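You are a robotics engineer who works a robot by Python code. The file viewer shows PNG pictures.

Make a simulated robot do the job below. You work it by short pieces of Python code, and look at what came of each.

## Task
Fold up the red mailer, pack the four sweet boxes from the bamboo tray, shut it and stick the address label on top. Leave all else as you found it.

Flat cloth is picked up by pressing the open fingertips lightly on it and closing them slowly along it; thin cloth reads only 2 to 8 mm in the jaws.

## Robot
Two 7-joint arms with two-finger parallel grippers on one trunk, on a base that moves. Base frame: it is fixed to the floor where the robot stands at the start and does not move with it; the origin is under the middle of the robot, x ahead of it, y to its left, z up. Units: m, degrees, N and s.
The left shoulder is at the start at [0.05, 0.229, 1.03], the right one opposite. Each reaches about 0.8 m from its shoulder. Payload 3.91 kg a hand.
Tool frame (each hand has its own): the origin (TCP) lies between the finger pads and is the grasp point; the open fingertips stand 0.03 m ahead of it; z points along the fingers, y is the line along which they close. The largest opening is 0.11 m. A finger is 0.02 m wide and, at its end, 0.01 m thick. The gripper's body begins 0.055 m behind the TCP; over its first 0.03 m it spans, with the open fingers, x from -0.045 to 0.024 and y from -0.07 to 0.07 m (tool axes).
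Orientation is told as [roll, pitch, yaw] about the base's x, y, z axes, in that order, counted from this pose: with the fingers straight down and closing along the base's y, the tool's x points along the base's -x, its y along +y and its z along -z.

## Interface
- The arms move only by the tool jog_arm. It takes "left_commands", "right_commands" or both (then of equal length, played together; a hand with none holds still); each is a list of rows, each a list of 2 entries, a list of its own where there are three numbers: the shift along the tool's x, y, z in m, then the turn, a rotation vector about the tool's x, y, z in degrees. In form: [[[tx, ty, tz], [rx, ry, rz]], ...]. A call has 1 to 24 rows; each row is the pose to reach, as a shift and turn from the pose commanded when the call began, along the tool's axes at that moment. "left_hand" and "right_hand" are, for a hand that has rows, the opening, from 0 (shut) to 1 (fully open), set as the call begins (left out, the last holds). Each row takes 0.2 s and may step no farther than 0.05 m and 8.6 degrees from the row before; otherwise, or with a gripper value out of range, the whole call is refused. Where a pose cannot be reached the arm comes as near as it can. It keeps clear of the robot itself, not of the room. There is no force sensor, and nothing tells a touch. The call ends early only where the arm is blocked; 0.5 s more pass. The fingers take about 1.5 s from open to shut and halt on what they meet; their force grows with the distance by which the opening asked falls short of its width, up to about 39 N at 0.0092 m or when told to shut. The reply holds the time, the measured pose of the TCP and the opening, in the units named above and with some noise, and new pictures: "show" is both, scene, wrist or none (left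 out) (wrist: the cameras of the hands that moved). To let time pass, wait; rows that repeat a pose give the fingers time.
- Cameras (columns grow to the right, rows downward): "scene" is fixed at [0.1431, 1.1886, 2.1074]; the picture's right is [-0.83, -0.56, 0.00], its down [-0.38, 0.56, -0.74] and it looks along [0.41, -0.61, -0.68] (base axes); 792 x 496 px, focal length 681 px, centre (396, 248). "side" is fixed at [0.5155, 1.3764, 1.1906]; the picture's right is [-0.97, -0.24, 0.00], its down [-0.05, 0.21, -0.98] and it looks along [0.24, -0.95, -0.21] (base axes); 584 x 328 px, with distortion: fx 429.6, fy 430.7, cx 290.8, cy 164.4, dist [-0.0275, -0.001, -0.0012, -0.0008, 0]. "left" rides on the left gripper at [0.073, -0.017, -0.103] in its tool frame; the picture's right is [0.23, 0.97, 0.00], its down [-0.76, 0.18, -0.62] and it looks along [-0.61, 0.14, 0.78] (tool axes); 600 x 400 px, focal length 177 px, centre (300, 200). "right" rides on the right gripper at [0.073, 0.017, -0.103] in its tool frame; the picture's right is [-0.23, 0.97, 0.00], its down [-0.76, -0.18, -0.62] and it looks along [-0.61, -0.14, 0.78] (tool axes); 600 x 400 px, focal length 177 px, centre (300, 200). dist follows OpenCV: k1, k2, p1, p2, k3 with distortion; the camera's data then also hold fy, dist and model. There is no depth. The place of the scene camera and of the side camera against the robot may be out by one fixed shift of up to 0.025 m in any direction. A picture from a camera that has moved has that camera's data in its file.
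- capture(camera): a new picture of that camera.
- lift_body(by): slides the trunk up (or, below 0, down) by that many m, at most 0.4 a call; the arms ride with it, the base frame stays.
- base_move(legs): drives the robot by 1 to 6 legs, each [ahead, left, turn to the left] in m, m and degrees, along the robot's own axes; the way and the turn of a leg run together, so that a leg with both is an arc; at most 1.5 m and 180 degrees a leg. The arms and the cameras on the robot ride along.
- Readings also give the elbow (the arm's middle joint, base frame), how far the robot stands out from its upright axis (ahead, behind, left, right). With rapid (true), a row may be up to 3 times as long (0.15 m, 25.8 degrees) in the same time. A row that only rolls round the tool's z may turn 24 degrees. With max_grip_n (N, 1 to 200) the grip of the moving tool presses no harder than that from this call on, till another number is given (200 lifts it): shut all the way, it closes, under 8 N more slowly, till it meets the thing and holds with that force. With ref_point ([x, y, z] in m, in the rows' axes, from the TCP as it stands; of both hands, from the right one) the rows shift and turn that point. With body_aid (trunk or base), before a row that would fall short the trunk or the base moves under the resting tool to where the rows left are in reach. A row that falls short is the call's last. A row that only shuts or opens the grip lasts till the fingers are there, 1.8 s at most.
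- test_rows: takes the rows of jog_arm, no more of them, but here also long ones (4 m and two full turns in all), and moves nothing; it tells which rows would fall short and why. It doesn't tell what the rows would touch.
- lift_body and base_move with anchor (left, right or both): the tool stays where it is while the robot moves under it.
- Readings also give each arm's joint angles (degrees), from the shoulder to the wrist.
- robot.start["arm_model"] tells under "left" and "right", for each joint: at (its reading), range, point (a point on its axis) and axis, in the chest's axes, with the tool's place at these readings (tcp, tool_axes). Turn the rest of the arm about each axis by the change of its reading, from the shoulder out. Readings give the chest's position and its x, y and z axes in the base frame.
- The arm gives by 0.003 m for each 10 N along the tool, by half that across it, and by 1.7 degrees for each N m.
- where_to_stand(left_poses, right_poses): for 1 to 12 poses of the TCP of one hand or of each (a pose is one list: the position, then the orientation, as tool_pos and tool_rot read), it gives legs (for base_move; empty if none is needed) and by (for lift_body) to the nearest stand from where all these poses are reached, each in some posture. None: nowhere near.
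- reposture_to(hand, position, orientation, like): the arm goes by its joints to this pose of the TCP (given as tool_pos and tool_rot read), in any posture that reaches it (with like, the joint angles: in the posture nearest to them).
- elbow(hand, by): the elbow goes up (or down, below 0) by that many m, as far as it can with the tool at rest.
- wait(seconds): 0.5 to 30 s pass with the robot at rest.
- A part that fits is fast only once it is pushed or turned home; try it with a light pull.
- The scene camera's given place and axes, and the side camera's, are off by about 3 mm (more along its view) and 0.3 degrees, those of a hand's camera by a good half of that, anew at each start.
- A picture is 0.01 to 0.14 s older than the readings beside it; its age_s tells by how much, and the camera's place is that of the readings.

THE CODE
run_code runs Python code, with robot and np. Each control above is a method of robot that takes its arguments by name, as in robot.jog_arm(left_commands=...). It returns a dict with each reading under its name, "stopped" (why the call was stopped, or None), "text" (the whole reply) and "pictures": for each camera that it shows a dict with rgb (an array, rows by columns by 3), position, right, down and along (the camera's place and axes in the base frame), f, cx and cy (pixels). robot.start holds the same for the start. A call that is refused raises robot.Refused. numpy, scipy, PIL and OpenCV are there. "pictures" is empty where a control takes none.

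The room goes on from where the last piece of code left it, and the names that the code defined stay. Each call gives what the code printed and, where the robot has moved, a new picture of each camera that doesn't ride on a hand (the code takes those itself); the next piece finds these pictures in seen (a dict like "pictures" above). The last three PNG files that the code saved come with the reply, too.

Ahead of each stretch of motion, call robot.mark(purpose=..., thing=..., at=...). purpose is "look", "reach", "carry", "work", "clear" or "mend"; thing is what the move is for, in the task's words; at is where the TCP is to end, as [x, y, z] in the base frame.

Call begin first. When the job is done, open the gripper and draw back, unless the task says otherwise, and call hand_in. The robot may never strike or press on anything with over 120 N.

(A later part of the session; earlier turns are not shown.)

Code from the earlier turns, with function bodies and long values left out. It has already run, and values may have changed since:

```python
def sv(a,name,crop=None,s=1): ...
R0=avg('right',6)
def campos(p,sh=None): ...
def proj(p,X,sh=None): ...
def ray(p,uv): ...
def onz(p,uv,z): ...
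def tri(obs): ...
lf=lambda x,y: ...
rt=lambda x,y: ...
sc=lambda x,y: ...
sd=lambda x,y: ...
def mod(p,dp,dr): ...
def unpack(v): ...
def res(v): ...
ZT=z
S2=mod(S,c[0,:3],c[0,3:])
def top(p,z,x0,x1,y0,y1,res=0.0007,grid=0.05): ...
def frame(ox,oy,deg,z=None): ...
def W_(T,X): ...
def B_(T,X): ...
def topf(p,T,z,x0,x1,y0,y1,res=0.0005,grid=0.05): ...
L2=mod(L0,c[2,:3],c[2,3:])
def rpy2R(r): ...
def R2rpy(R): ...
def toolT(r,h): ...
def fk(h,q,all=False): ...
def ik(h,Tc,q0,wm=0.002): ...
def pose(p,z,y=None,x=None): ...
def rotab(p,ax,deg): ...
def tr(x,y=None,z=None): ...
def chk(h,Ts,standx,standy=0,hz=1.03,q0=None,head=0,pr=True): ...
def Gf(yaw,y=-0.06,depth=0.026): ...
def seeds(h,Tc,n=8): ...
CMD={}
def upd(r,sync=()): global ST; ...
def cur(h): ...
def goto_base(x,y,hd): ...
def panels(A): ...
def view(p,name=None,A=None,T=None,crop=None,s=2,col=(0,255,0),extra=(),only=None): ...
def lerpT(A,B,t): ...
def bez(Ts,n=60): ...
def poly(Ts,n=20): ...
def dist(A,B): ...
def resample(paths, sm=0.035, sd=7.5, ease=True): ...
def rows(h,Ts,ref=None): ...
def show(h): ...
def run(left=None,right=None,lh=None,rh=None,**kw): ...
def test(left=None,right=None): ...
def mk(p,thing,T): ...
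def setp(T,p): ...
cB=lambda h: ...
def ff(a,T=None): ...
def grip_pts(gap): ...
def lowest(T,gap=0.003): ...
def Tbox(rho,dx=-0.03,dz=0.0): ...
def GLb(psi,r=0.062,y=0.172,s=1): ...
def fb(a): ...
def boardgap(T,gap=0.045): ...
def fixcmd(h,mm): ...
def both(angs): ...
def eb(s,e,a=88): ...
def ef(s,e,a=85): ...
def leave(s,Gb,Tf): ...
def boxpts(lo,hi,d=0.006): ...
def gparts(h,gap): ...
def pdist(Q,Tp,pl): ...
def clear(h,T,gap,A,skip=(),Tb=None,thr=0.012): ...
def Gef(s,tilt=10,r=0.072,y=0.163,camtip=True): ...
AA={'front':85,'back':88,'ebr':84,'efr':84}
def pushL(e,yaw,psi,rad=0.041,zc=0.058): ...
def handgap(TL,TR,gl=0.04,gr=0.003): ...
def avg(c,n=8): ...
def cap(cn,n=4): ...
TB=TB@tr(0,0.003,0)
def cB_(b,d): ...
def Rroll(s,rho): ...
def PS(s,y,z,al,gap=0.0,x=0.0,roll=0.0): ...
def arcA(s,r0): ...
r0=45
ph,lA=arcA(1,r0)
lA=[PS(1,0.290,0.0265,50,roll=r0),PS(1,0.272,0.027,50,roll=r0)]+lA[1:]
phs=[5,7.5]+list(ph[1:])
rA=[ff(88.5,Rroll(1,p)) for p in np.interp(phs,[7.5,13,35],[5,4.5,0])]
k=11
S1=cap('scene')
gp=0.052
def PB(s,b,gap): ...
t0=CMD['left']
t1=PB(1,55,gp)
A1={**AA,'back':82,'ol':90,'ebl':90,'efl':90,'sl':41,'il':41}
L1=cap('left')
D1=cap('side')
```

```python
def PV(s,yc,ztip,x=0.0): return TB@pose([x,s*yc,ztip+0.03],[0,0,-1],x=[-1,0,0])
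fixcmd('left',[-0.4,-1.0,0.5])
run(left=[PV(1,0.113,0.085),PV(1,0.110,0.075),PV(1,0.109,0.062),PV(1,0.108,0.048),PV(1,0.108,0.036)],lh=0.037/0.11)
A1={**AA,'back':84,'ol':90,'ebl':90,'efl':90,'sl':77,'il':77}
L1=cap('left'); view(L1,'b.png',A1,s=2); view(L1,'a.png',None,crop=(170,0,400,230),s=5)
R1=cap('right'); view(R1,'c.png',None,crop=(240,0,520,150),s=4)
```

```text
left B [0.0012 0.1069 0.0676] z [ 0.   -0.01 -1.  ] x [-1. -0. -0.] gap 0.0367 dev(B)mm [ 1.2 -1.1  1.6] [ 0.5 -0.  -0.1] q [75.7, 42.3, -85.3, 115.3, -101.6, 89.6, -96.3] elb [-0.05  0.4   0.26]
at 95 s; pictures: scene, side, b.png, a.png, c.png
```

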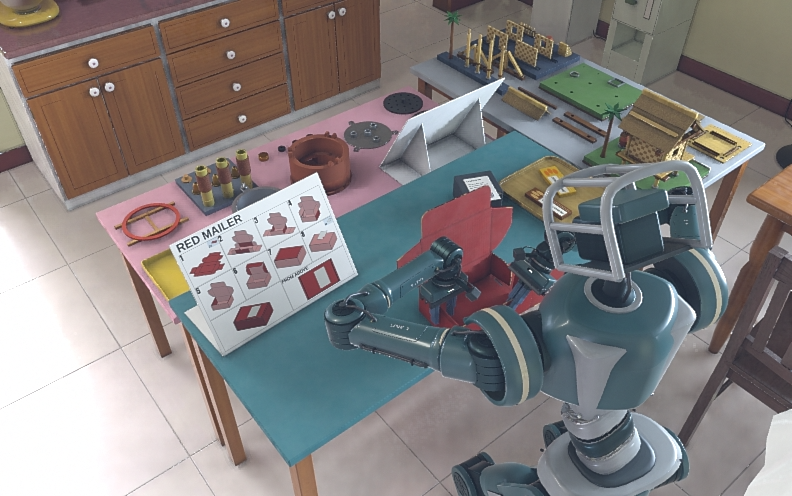

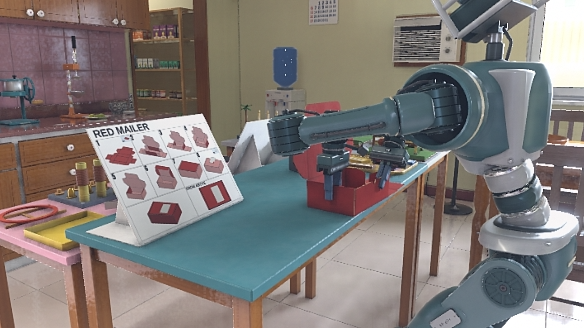

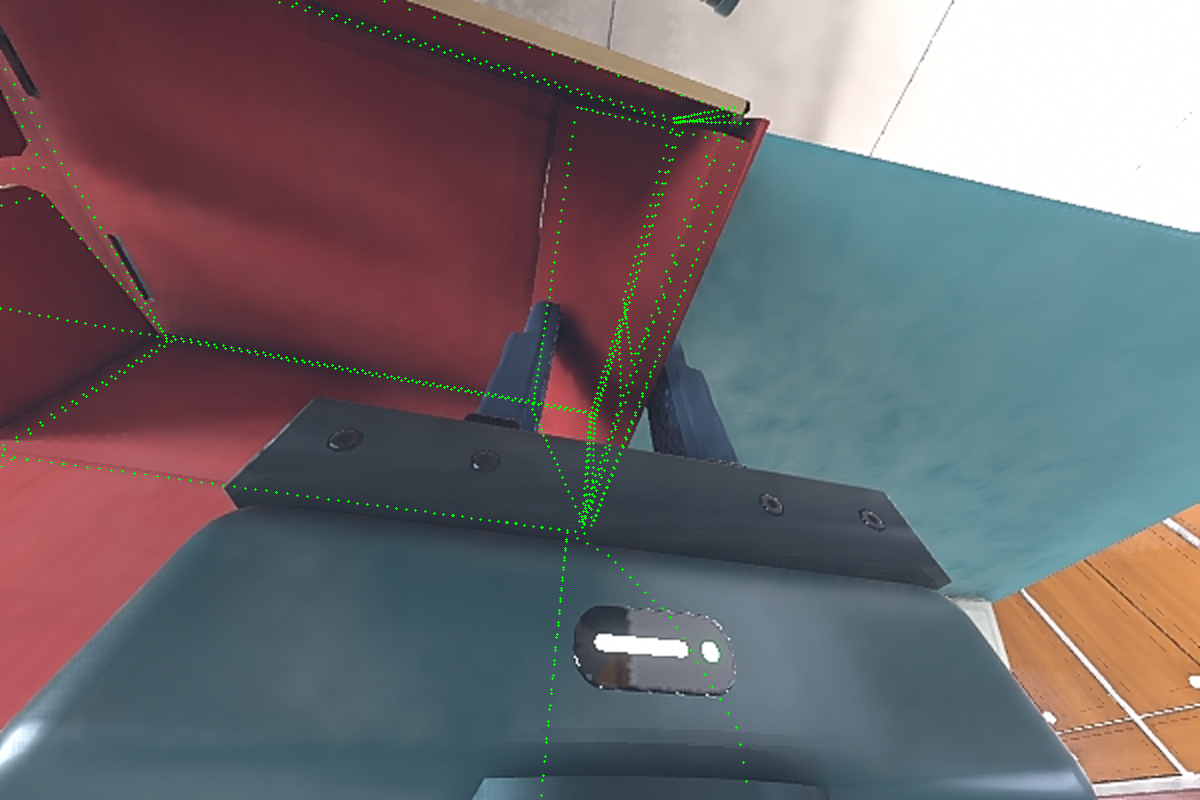

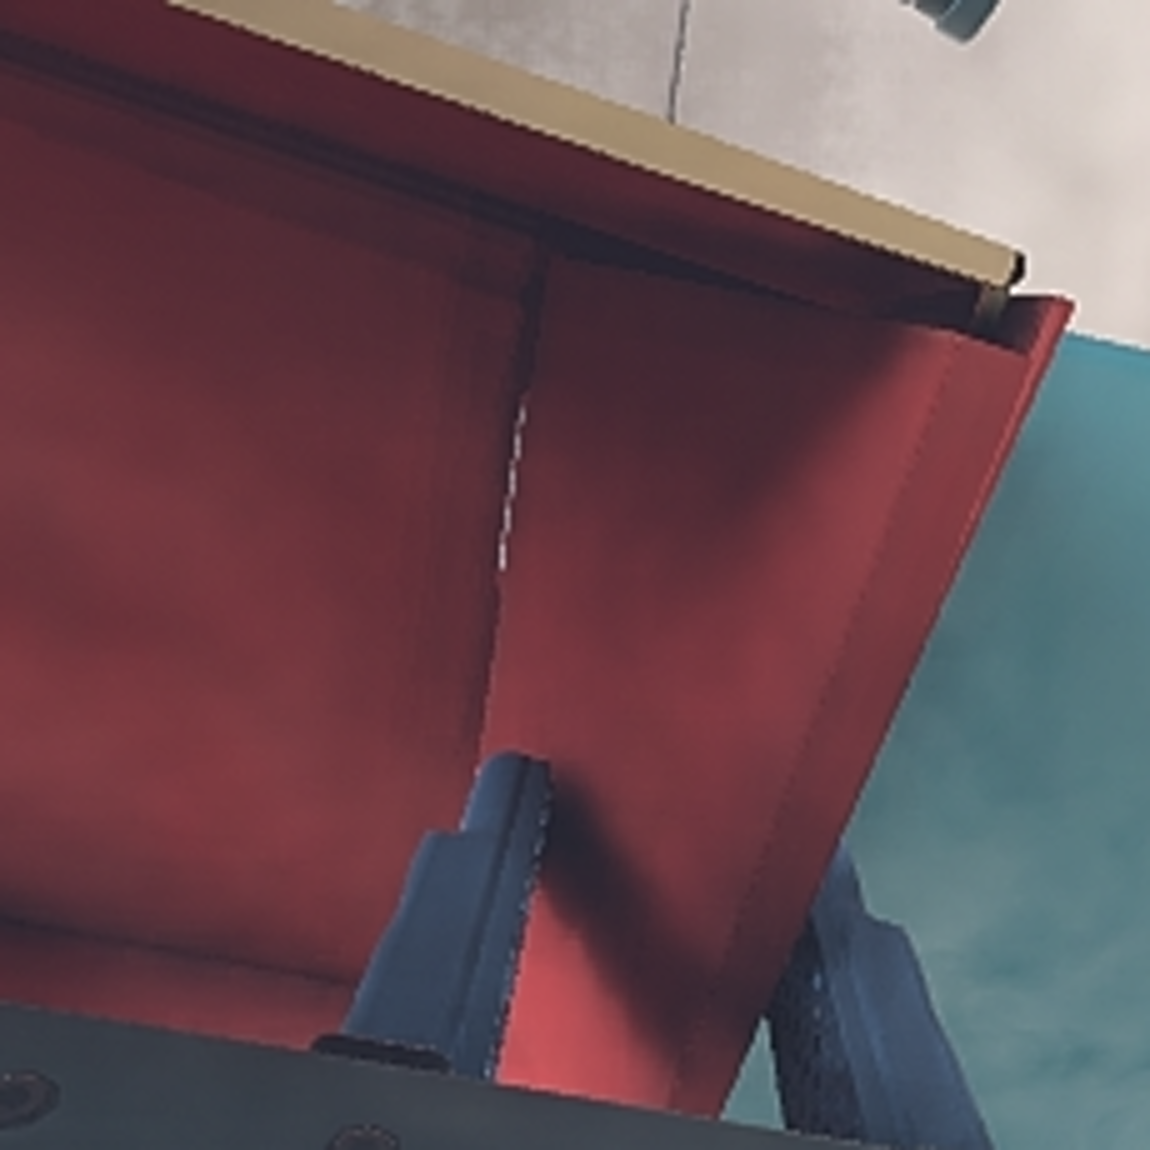

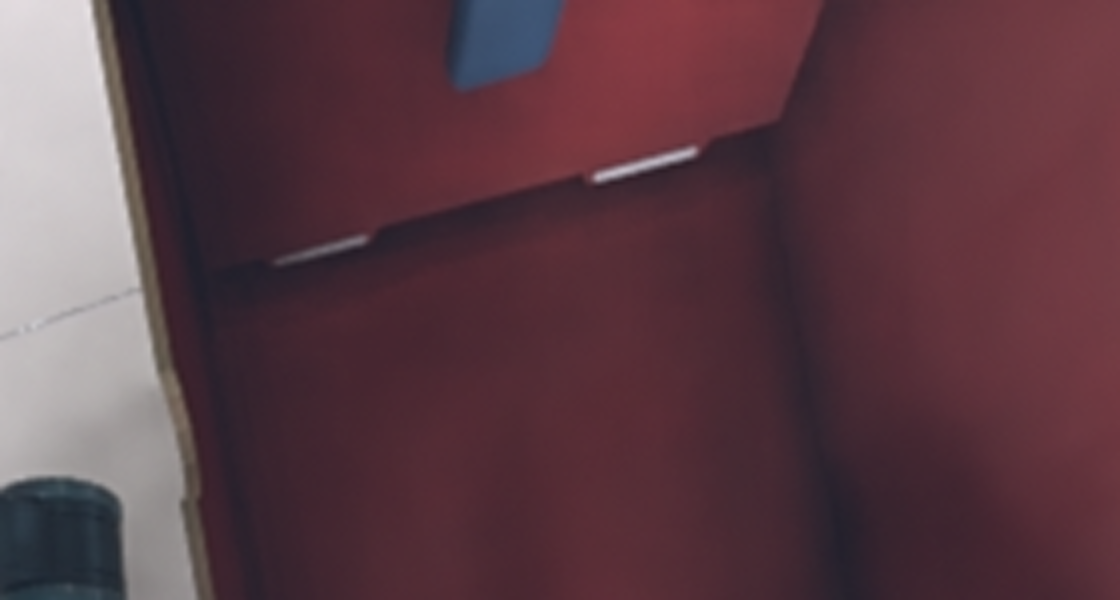

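```python
run(left=[PV(1,0.111,0.027),PV(1,0.1135,0.018)],lh=0.025/0.11)
R1=cap('right'); view(R1,'a.png',None,crop=(240,0,520,150),s=4)
run(left=[PV(1,0.1175,0.018)]*2,lh=0.0,max_grip_n=25)
A1={**AA,'back':87,'ol':90,'ebl':90,'efl':90,'sl':90,'il':90}
L1=cap('left'); view(L1,'b.png',None,crop=(170,0,400,230),s=5)
R1=cap('right'); view(R1,'c.png',None,crop=(240,0,520,150),s=4)
```

```text
left B [0.0016 0.1104 0.0524] z [ 0.01 -0.01 -1.  ] x [-1.    0.   -0.01] gap 0.0261 dev(B)mm [ 1.6 -3.1  4.4] [ 0.8 -0.8  0.2] q [74.0, 43.1, -86.3, 115.5, -104.2, 87.5, -96.9] elb [-0.05  0.41  0.26]
left B [0.0002 0.1127 0.0532] z [ 0.01 -0.02 -1.  ] x [-1.    0.01 -0.01] gap 0.0246 dev(B)mm [ 0.2 -4.8  5.2] [ 1.3 -0.5  0.4] q [73.8, 43.9, -86.2, 115.8, -103.9, 87.1, -97.5] elb [-0.06  0.41  0.25]
at 97 s; pictures: scene, side, a.png, b.png, c.png
```

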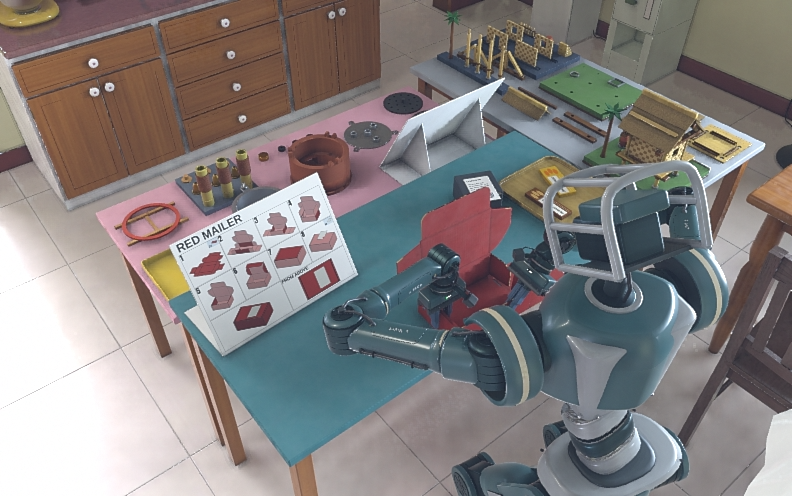

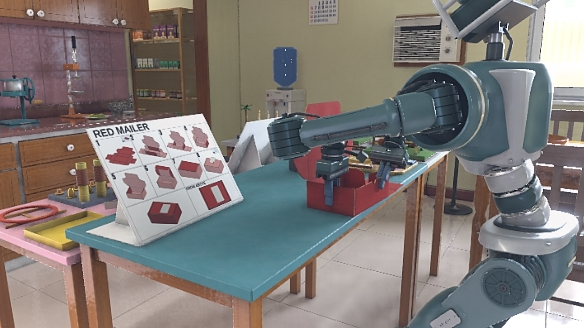

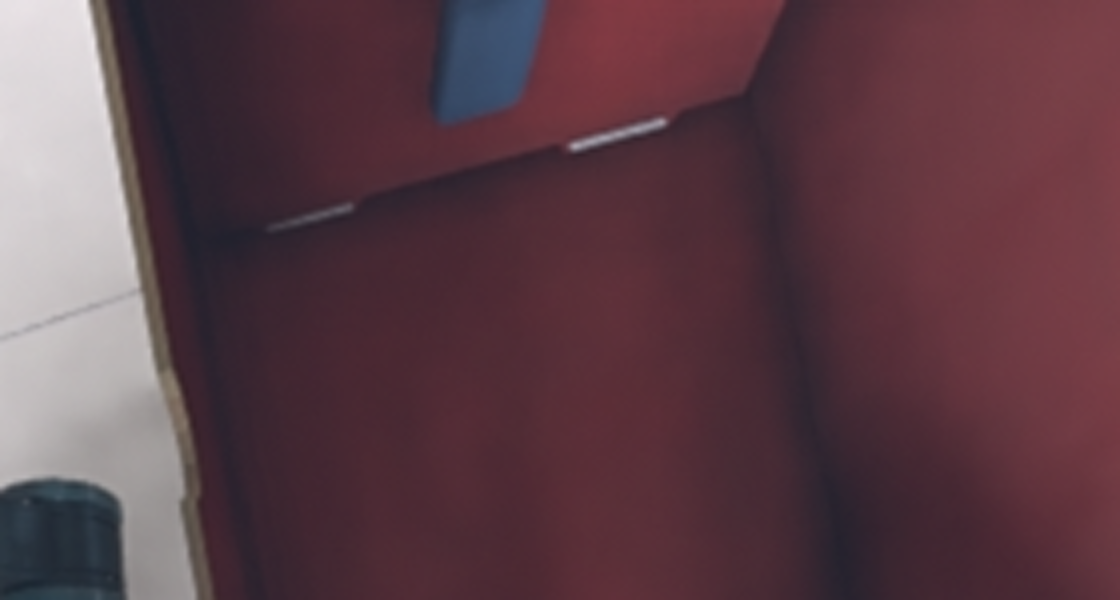

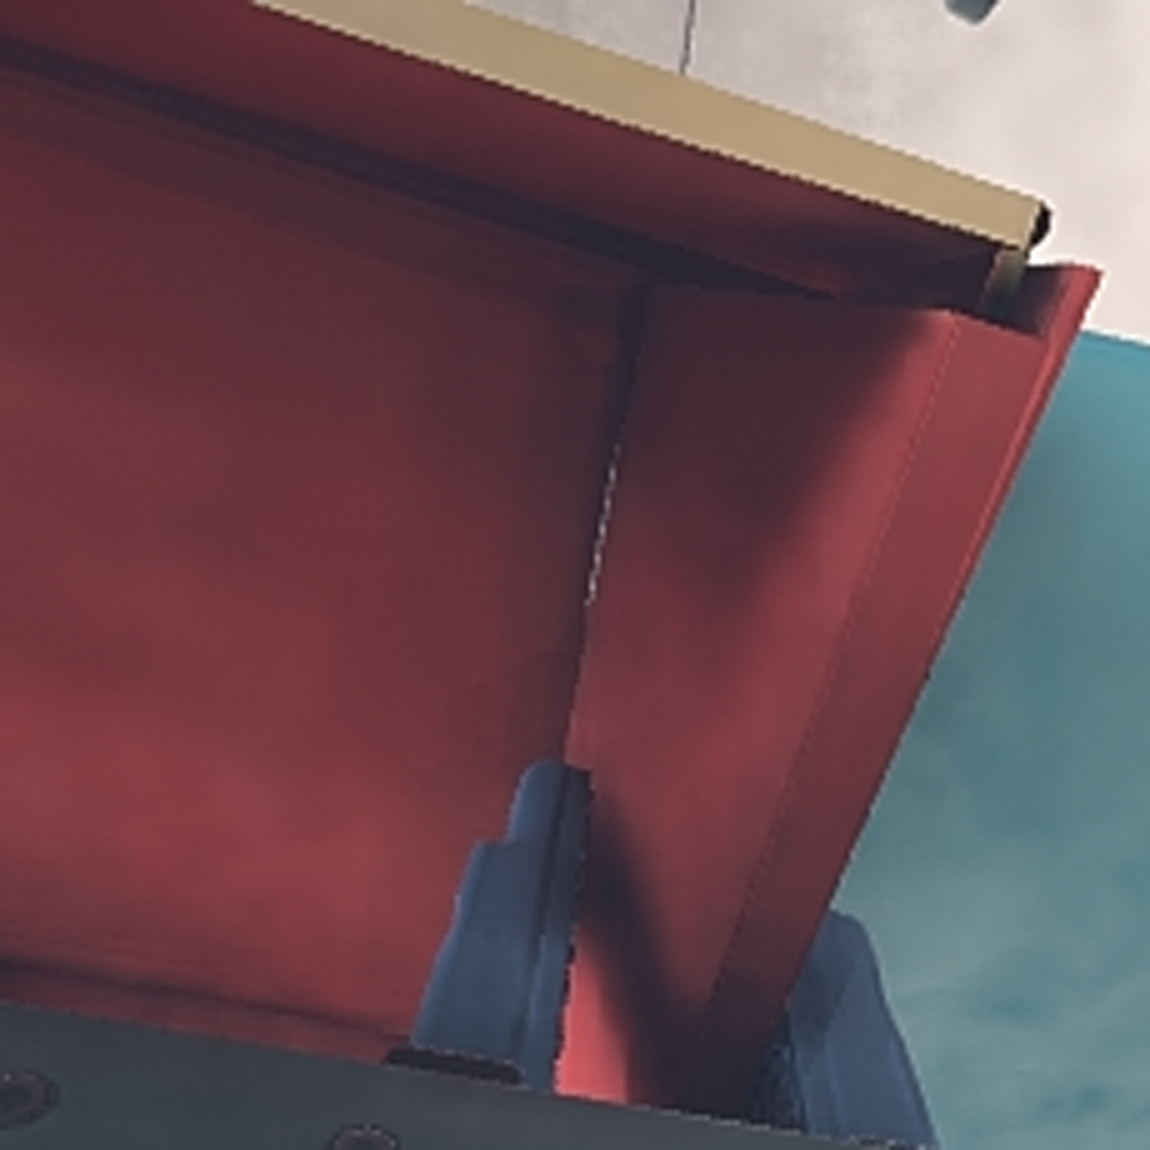

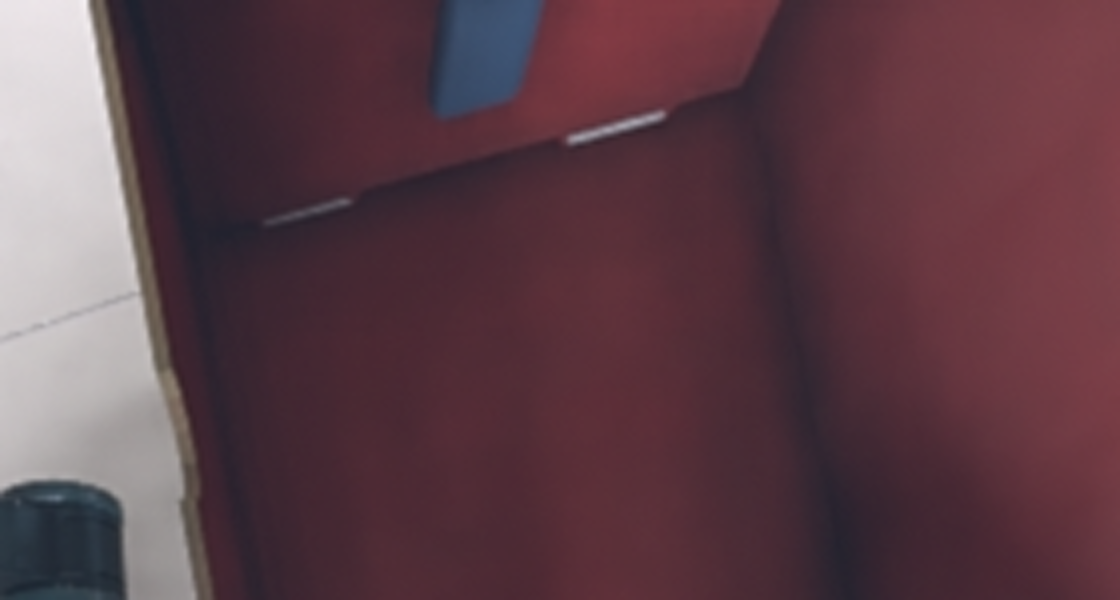

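```python
for uv in((307,213),(617,128),(745,88),(440,117),(515,100)):
    print([np.round(B_(TB,onz(R1,np.array([240,0])+np.array(uv)/4,ZT+z)),4) for z in(0.002,0.005,0.023)])
for uv in((1100,268),(1035,338),(955,313),(1030,250),(650,283),(605,520)):
    print(uv,[np.round(B_(TB,onz(L1,np.array([170,0])+np.array(uv)/5,ZT+z)),4) for z in(0.003,0.078,0.082)])
show('right')
```

```text
[array([-0.0402,  0.0971,  0.002 ]), array([-0.0406,  0.0947,  0.005 ]), array([-0.0431,  0.0803,  0.023 ])]
[array([0.0415, 0.0963, 0.002 ]), array([0.0399, 0.0939, 0.005 ]), array([0.0299, 0.0796, 0.023 ])]
[array([0.0733, 0.0972, 0.002 ]), array([0.0712, 0.0948, 0.005 ]), array([0.0583, 0.0804, 0.023 ])]
[array([-0.0012,  0.1122,  0.002 ]), array([-0.0022,  0.1096,  0.005 ]), array([-0.0083,  0.0938,  0.023 ])]
[array([0.0182, 0.1109, 0.002 ]), array([0.0169, 0.1083, 0.005 ]), array([0.0091, 0.0927, 0.023 ])]
(1100, 268) [array([-0.0862,  0.1527,  0.003 ]), array([-0.079 ,  0.1262,  0.078 ]), array([-0.0786,  0.1248,  0.082 ])]
(1035, 338) [array([-0.0775,  0.1479,  0.003 ]), array([-0.0746,  0.1238,  0.078 ]), array([-0.0744,  0.1225,  0.082 ])]
(955, 313) [array([-0.0776,  0.1361,  0.003 ]), array([-0.0746,  0.1178,  0.078 ]), array([-0.0745,  0.1168,  0.082 ])]
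(1030, 250) [array([-0.0858,  0.1428,  0.003 ]), array([-0.0788,  0.1212,  0.078 ]), array([-0.0784,  0.1201,  0.082 ])]
(650, 283) [array([-0.0716,  0.0951,  0.003 ]), array([-0.0715,  0.097 ,  0.078 ]), array([-0.0715,  0.0971,  0.082 ])]
(605, 520) [array([-0.0423,  0.0946,  0.003 ]), array([-0.0567,  0.0967,  0.078 ]), array([-0.0574,  0.0968,  0.082 ])]
right B [-0.0803 -0.0532  0.0708] z [ 0.03  0.62 -0.78] x [-0.01  0.78  0.62] gap 0.0027 dev(B)mm [-1.6  1.4 -1. ] [-0.2  0.4 -0.1] q [81.3, 44.1, -100.2, 120.1, -85.5, 44.1, -32.4] elb [-0.22 -0.43  0.28]
at 97 s; pictures: none, as the robot has not moved
```

```python
run(left=[PV(1,0.1165,0.022),PV(1,0.117,0.0245),PV(1,0.117,0.0245)],lh=0.0,max_grip_n=38)
L1=cap('left'); view(L1,'b.png',None,crop=(170,0,400,230),s=5)
R1=cap('right'); view(R1,'c.png',None,crop=(240,0,520,150),s=4)
```

```text
left B [0.0004 0.1193 0.0539] z [ 0. -0. -1.] x [-1.  0. -0.] gap 0.009 dev(B)mm [ 0.4  2.3 -0.6] [ 0.  -0.2  0.2] q [74.6, 44.2, -87.2, 115.9, -103.6, 87.6, -97.4] elb [-0.06  0.41  0.26]
at 98 s; pictures: scene, side, b.png, c.png
```

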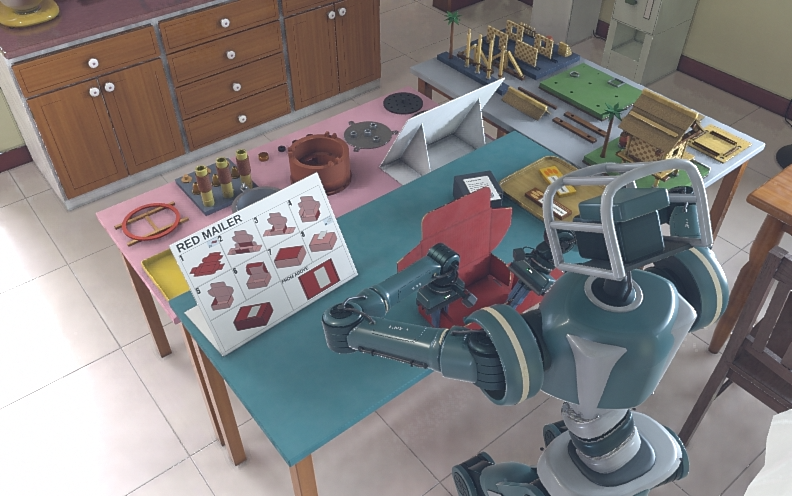

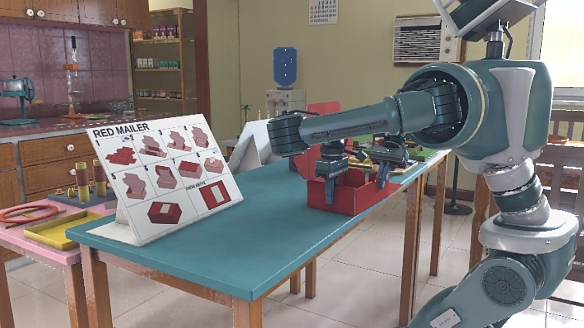

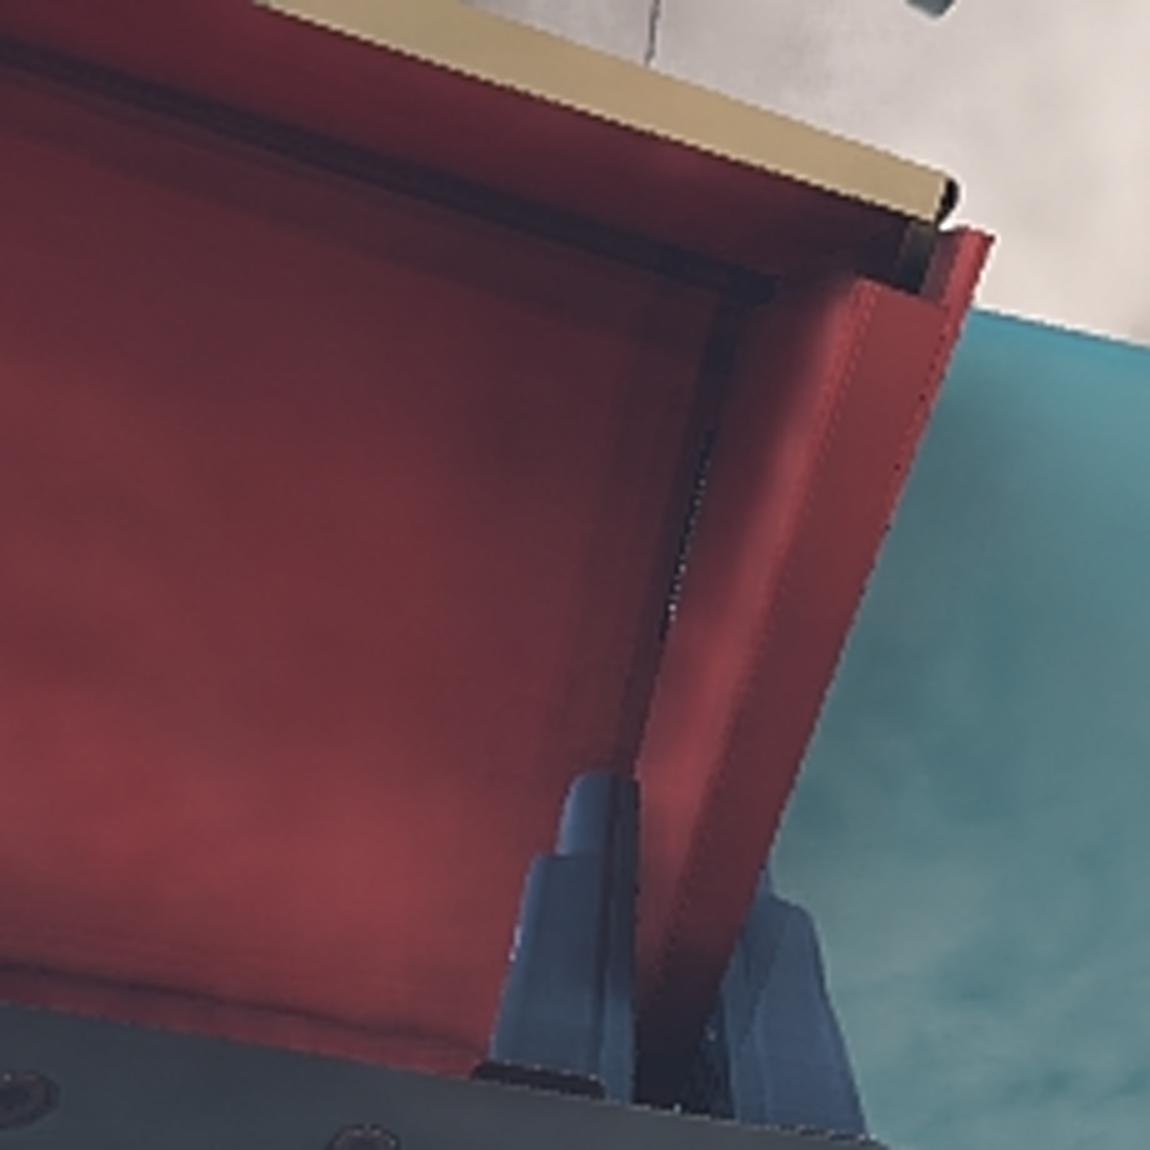

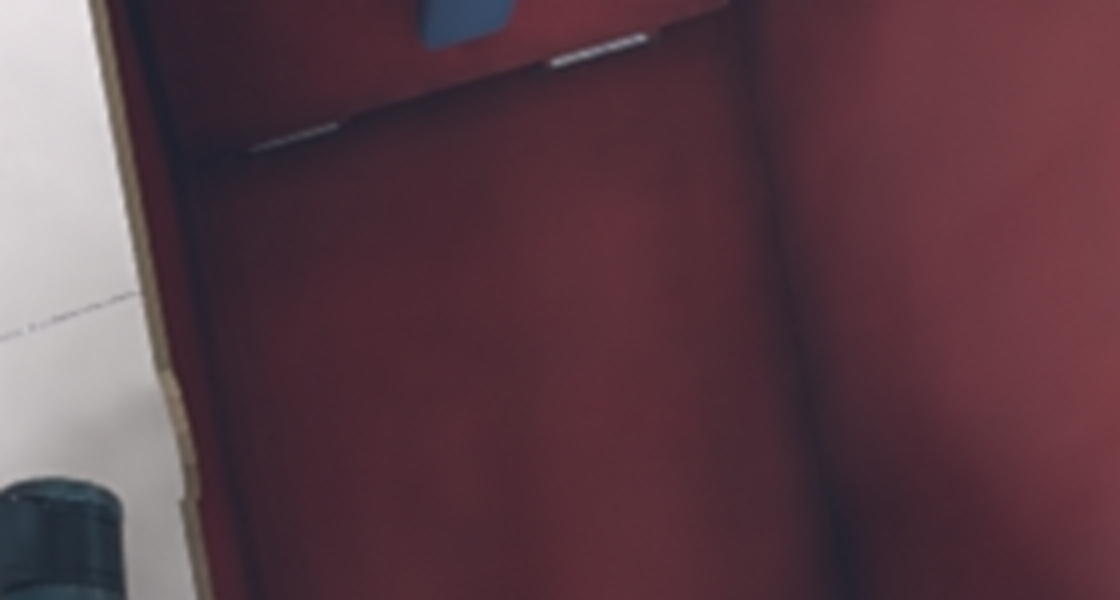

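```python
for uv in((293,137),(598,50),(440,47)):
    print([np.round(B_(TB,onz(R1,np.array([240,0])+np.array(uv)/4,ZT+z)),4) for z in(0.0015,0.005,0.024)])
for uv in((994,238),(950,305),(862,280),(945,222),(722,285),(688,520)):
    print(uv,[np.round(B_(TB,onz(L1,np.array([170,0])+np.array(uv)/5,ZT+z)),4) for z in(0.003,0.078,0.082)])
print(tri([(R1,np.array([240,0])+np.array([293,137])/4),(L1,np.array([170,0])+np.array([690,520])/5)]))
print(B_(TB,tri([(R1,np.array([240,0])+np.array([293,137])/4),(L1,np.array([170,0])+np.array([690,520])/5)])[0]))
def enh(p,g=0.55):
    q=dict(p); q['rgb']=(255*(p['rgb']/255.)**g).astype(np.uint8); return q
L1=cap('left',12); R1=cap('right',12)
view(enh(L1),'b.png',None,crop=(270,30,380,170),s=8)
view(enh(R1),'c.png',None,crop=(280,0,440,60),s=8)
```

```text
[array([-0.0395,  0.1192,  0.0015]), array([-0.04 ,  0.116,  0.005]), array([-0.0425,  0.0988,  0.024 ])]
[array([0.0415, 0.1183, 0.0015]), array([0.0396, 0.1151, 0.005 ]), array([0.0292, 0.098 , 0.024 ])]
[array([0.0029, 0.1313, 0.0015]), array([0.0017, 0.1279, 0.005 ]), array([-0.005 ,  0.1095,  0.024 ])]
(994, 238) [array([-0.0882,  0.1454,  0.003 ]), array([-0.0807,  0.1244,  0.078 ]), array([-0.0803,  0.1233,  0.082 ])]
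(950, 305) [array([-0.0804,  0.1427,  0.003 ]), array([-0.0766,  0.123 ,  0.078 ]), array([-0.0764,  0.1219,  0.082 ])]
(862, 280) [array([-0.0802,  0.1299,  0.003 ]), array([-0.0765,  0.1164,  0.078 ]), array([-0.0764,  0.1157,  0.082 ])]
(945, 222) [array([-0.0882,  0.1384,  0.003 ]), array([-0.0807,  0.1208,  0.078 ]), array([-0.0803,  0.1198,  0.082 ])]
(722, 285) [array([-0.0755,  0.1115,  0.003 ]), array([-0.0741,  0.1069,  0.078 ]), array([-0.074 ,  0.1067,  0.082 ])]
(688, 520) [array([-0.0467,  0.1141,  0.003 ]), array([-0.0593,  0.1082,  0.078 ]), array([-0.06  ,  0.1079,  0.082 ])]
(array([0.64301848, 0.21333211, 0.78804517]), [array([-3.2,  1.6]), array([-0.9,  5.1])])
[-0.04371831  0.11434356  0.00609455]
at 98 s; pictures: b.png, c.png
```

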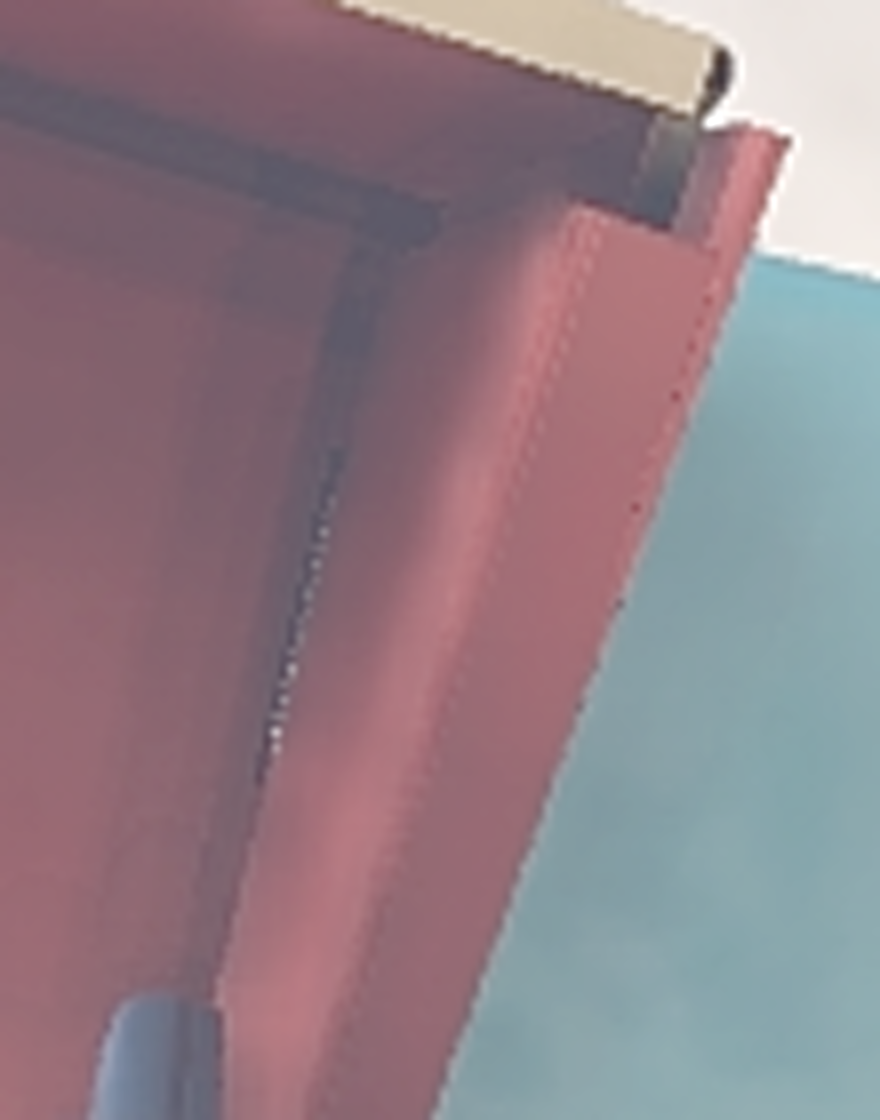

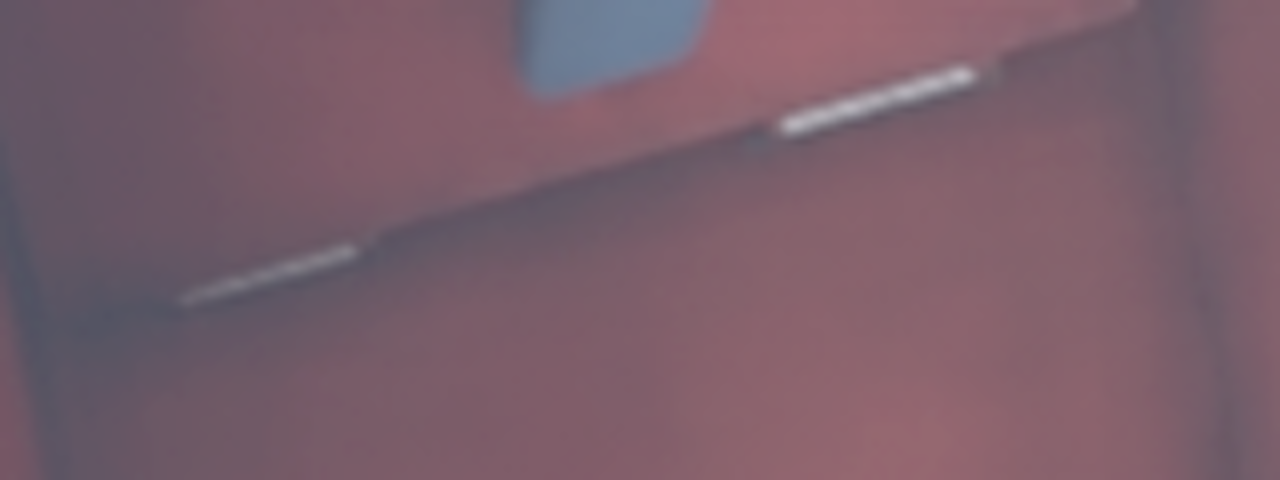

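```python
fixcmd('left',[0,1.0,0])
run(left=[PV(1,0.118,z) for z in(0.0245,0.021,0.017,0.013,0.011)],lh=0.0,max_grip_n=10)
L1=cap('left',12); R1=cap('right',12)
view(enh(L1),'b.png',None,crop=(270,20,400,170),s=7)
view(enh(R1),'c.png',None,crop=(280,0,440,60),s=8)
```

```text
left B [0.0015 0.1169 0.0463] z [ 0.01  0.   -1.  ] x [-1.    0.   -0.01] gap 0.0094 dev(B)mm [ 1.5 -1.1  5.3] [-0.1 -0.3  0.2] q [73.7, 43.8, -87.7, 115.0, -104.7, 86.9, -97.6] elb [-0.06  0.41  0.26]
at 99 s; pictures: scene, side, b.png, c.png
```

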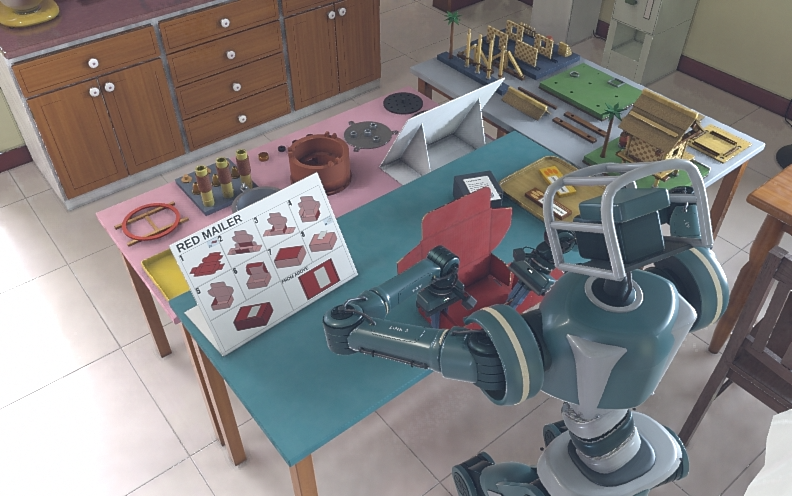

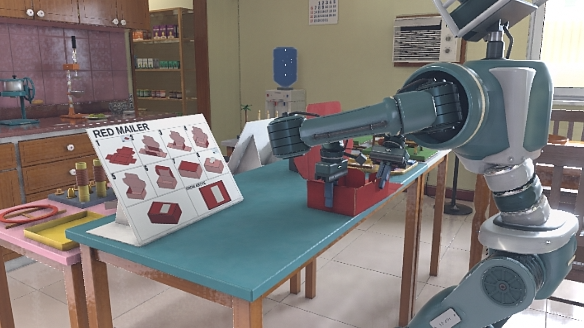

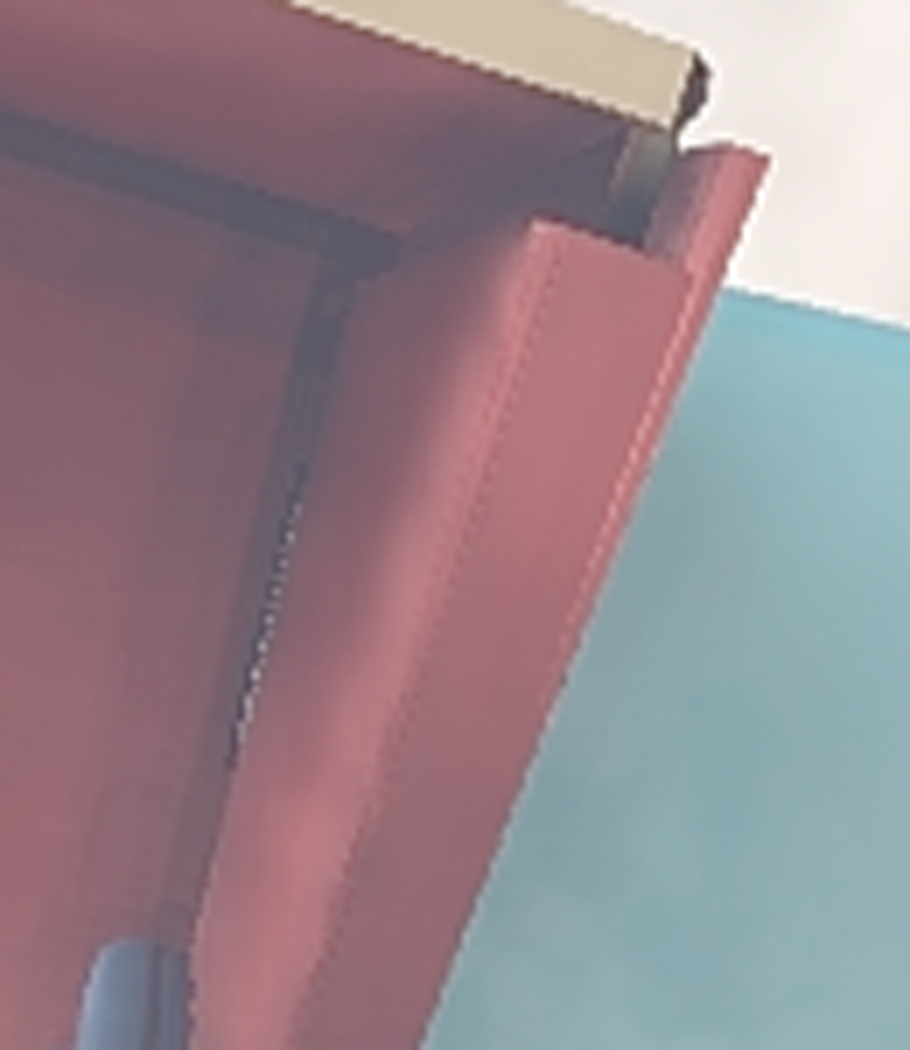

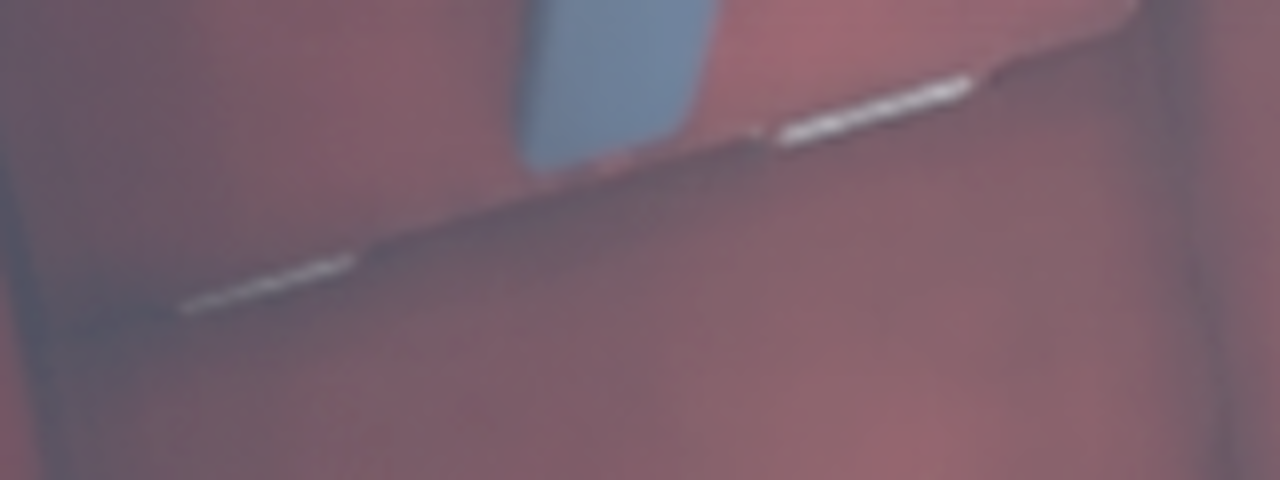

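```python
run(left=[PV(1,0.115,0.018),PV(1,0.114,0.02)],lh=0.024/0.11,max_grip_n=30)
L1=cap('left',12); R1=cap('right',12)
view(enh(L1),'b.png',None,crop=(270,20,400,190),s=6)
view(enh(R1),'c.png',None,crop=(280,0,440,80),s=8)
```

```text
left B [-0.0002  0.1145  0.0479] z [ 0.01  0.   -1.  ] x [-1.    0.   -0.01] gap 0.0234 dev(B)mm [-0.2  0.5 -2.1] [-0.2 -0.3  0.2] q [74.0, 43.1, -87.6, 115.2, -104.5, 87.4, -96.8] elb [-0.06  0.41  0.26]
at 100 s; pictures: scene, side, b.png, c.png
```

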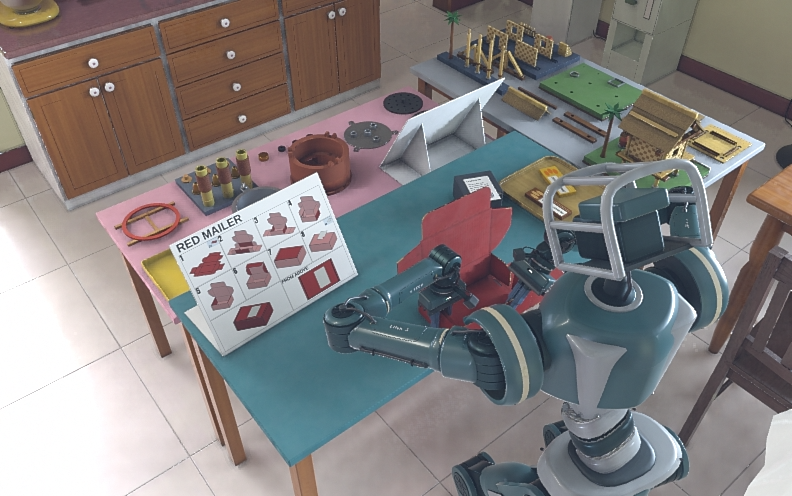

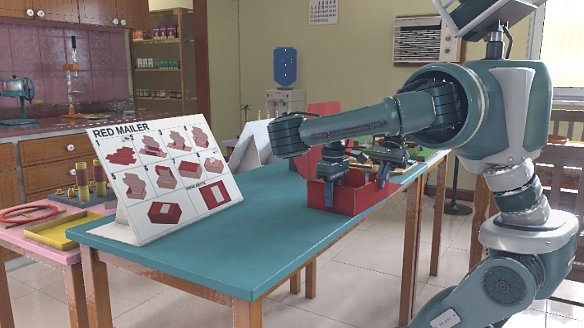

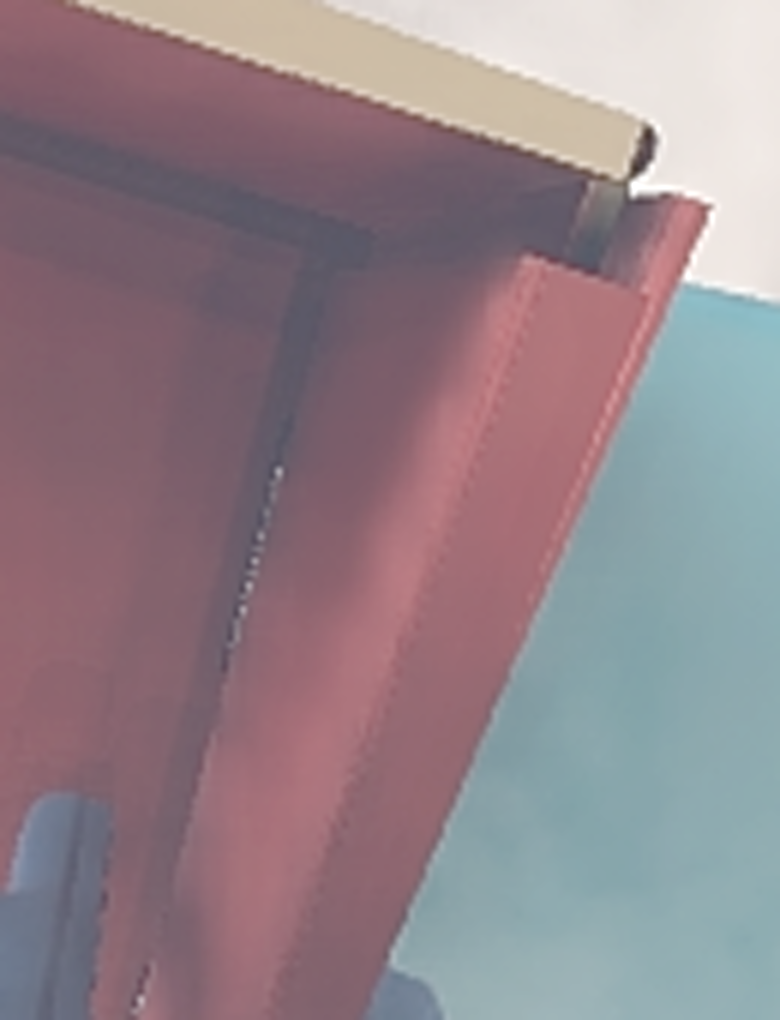

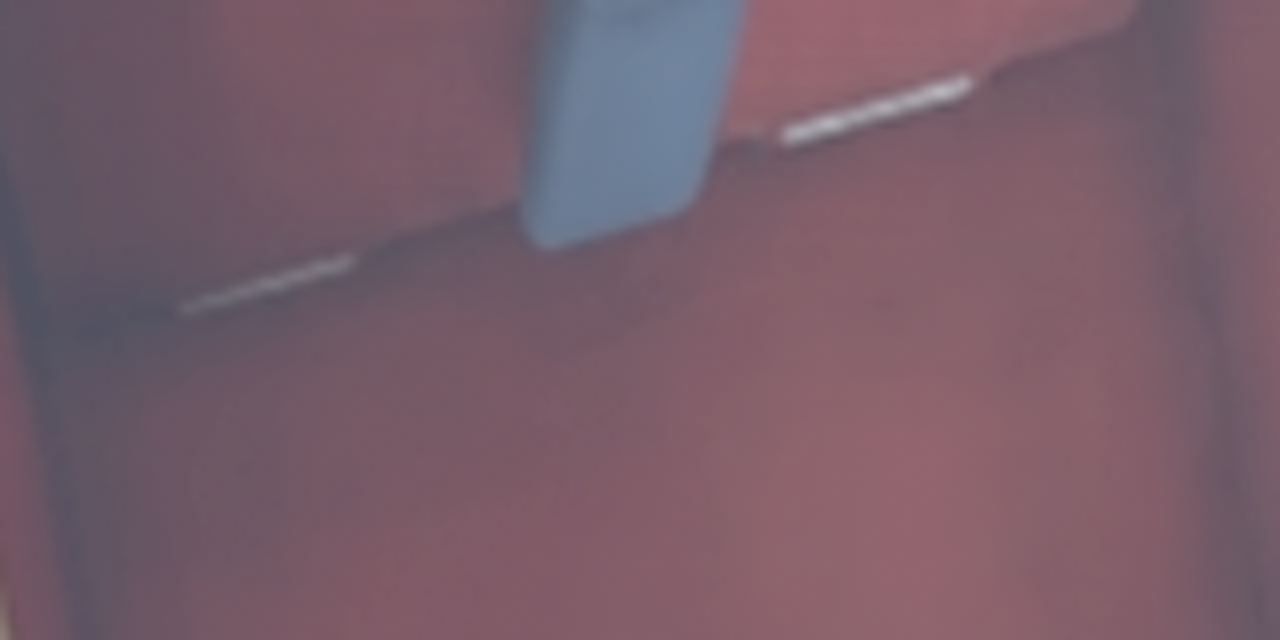

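```python
AA.update(back=87,front=88,ol=89,sl=90,il=90,ebl=90,efl=90)
sv(topf(S2,TB,0.018,-0.15,0.45,-0.75,-0.15,0.0006),'a.png')
sv(topf(L2,TB,0.018,-0.15,0.45,-0.75,-0.15,0.0006),'b.png')
sv(topf(mod(R0,np.zeros(3),np.zeros(3)),TB,0.018,-0.15,0.45,-0.75,-0.15,0.0006),'c.png')
```

```text
at 100 s; pictures: a.png, b.png, c.png
```

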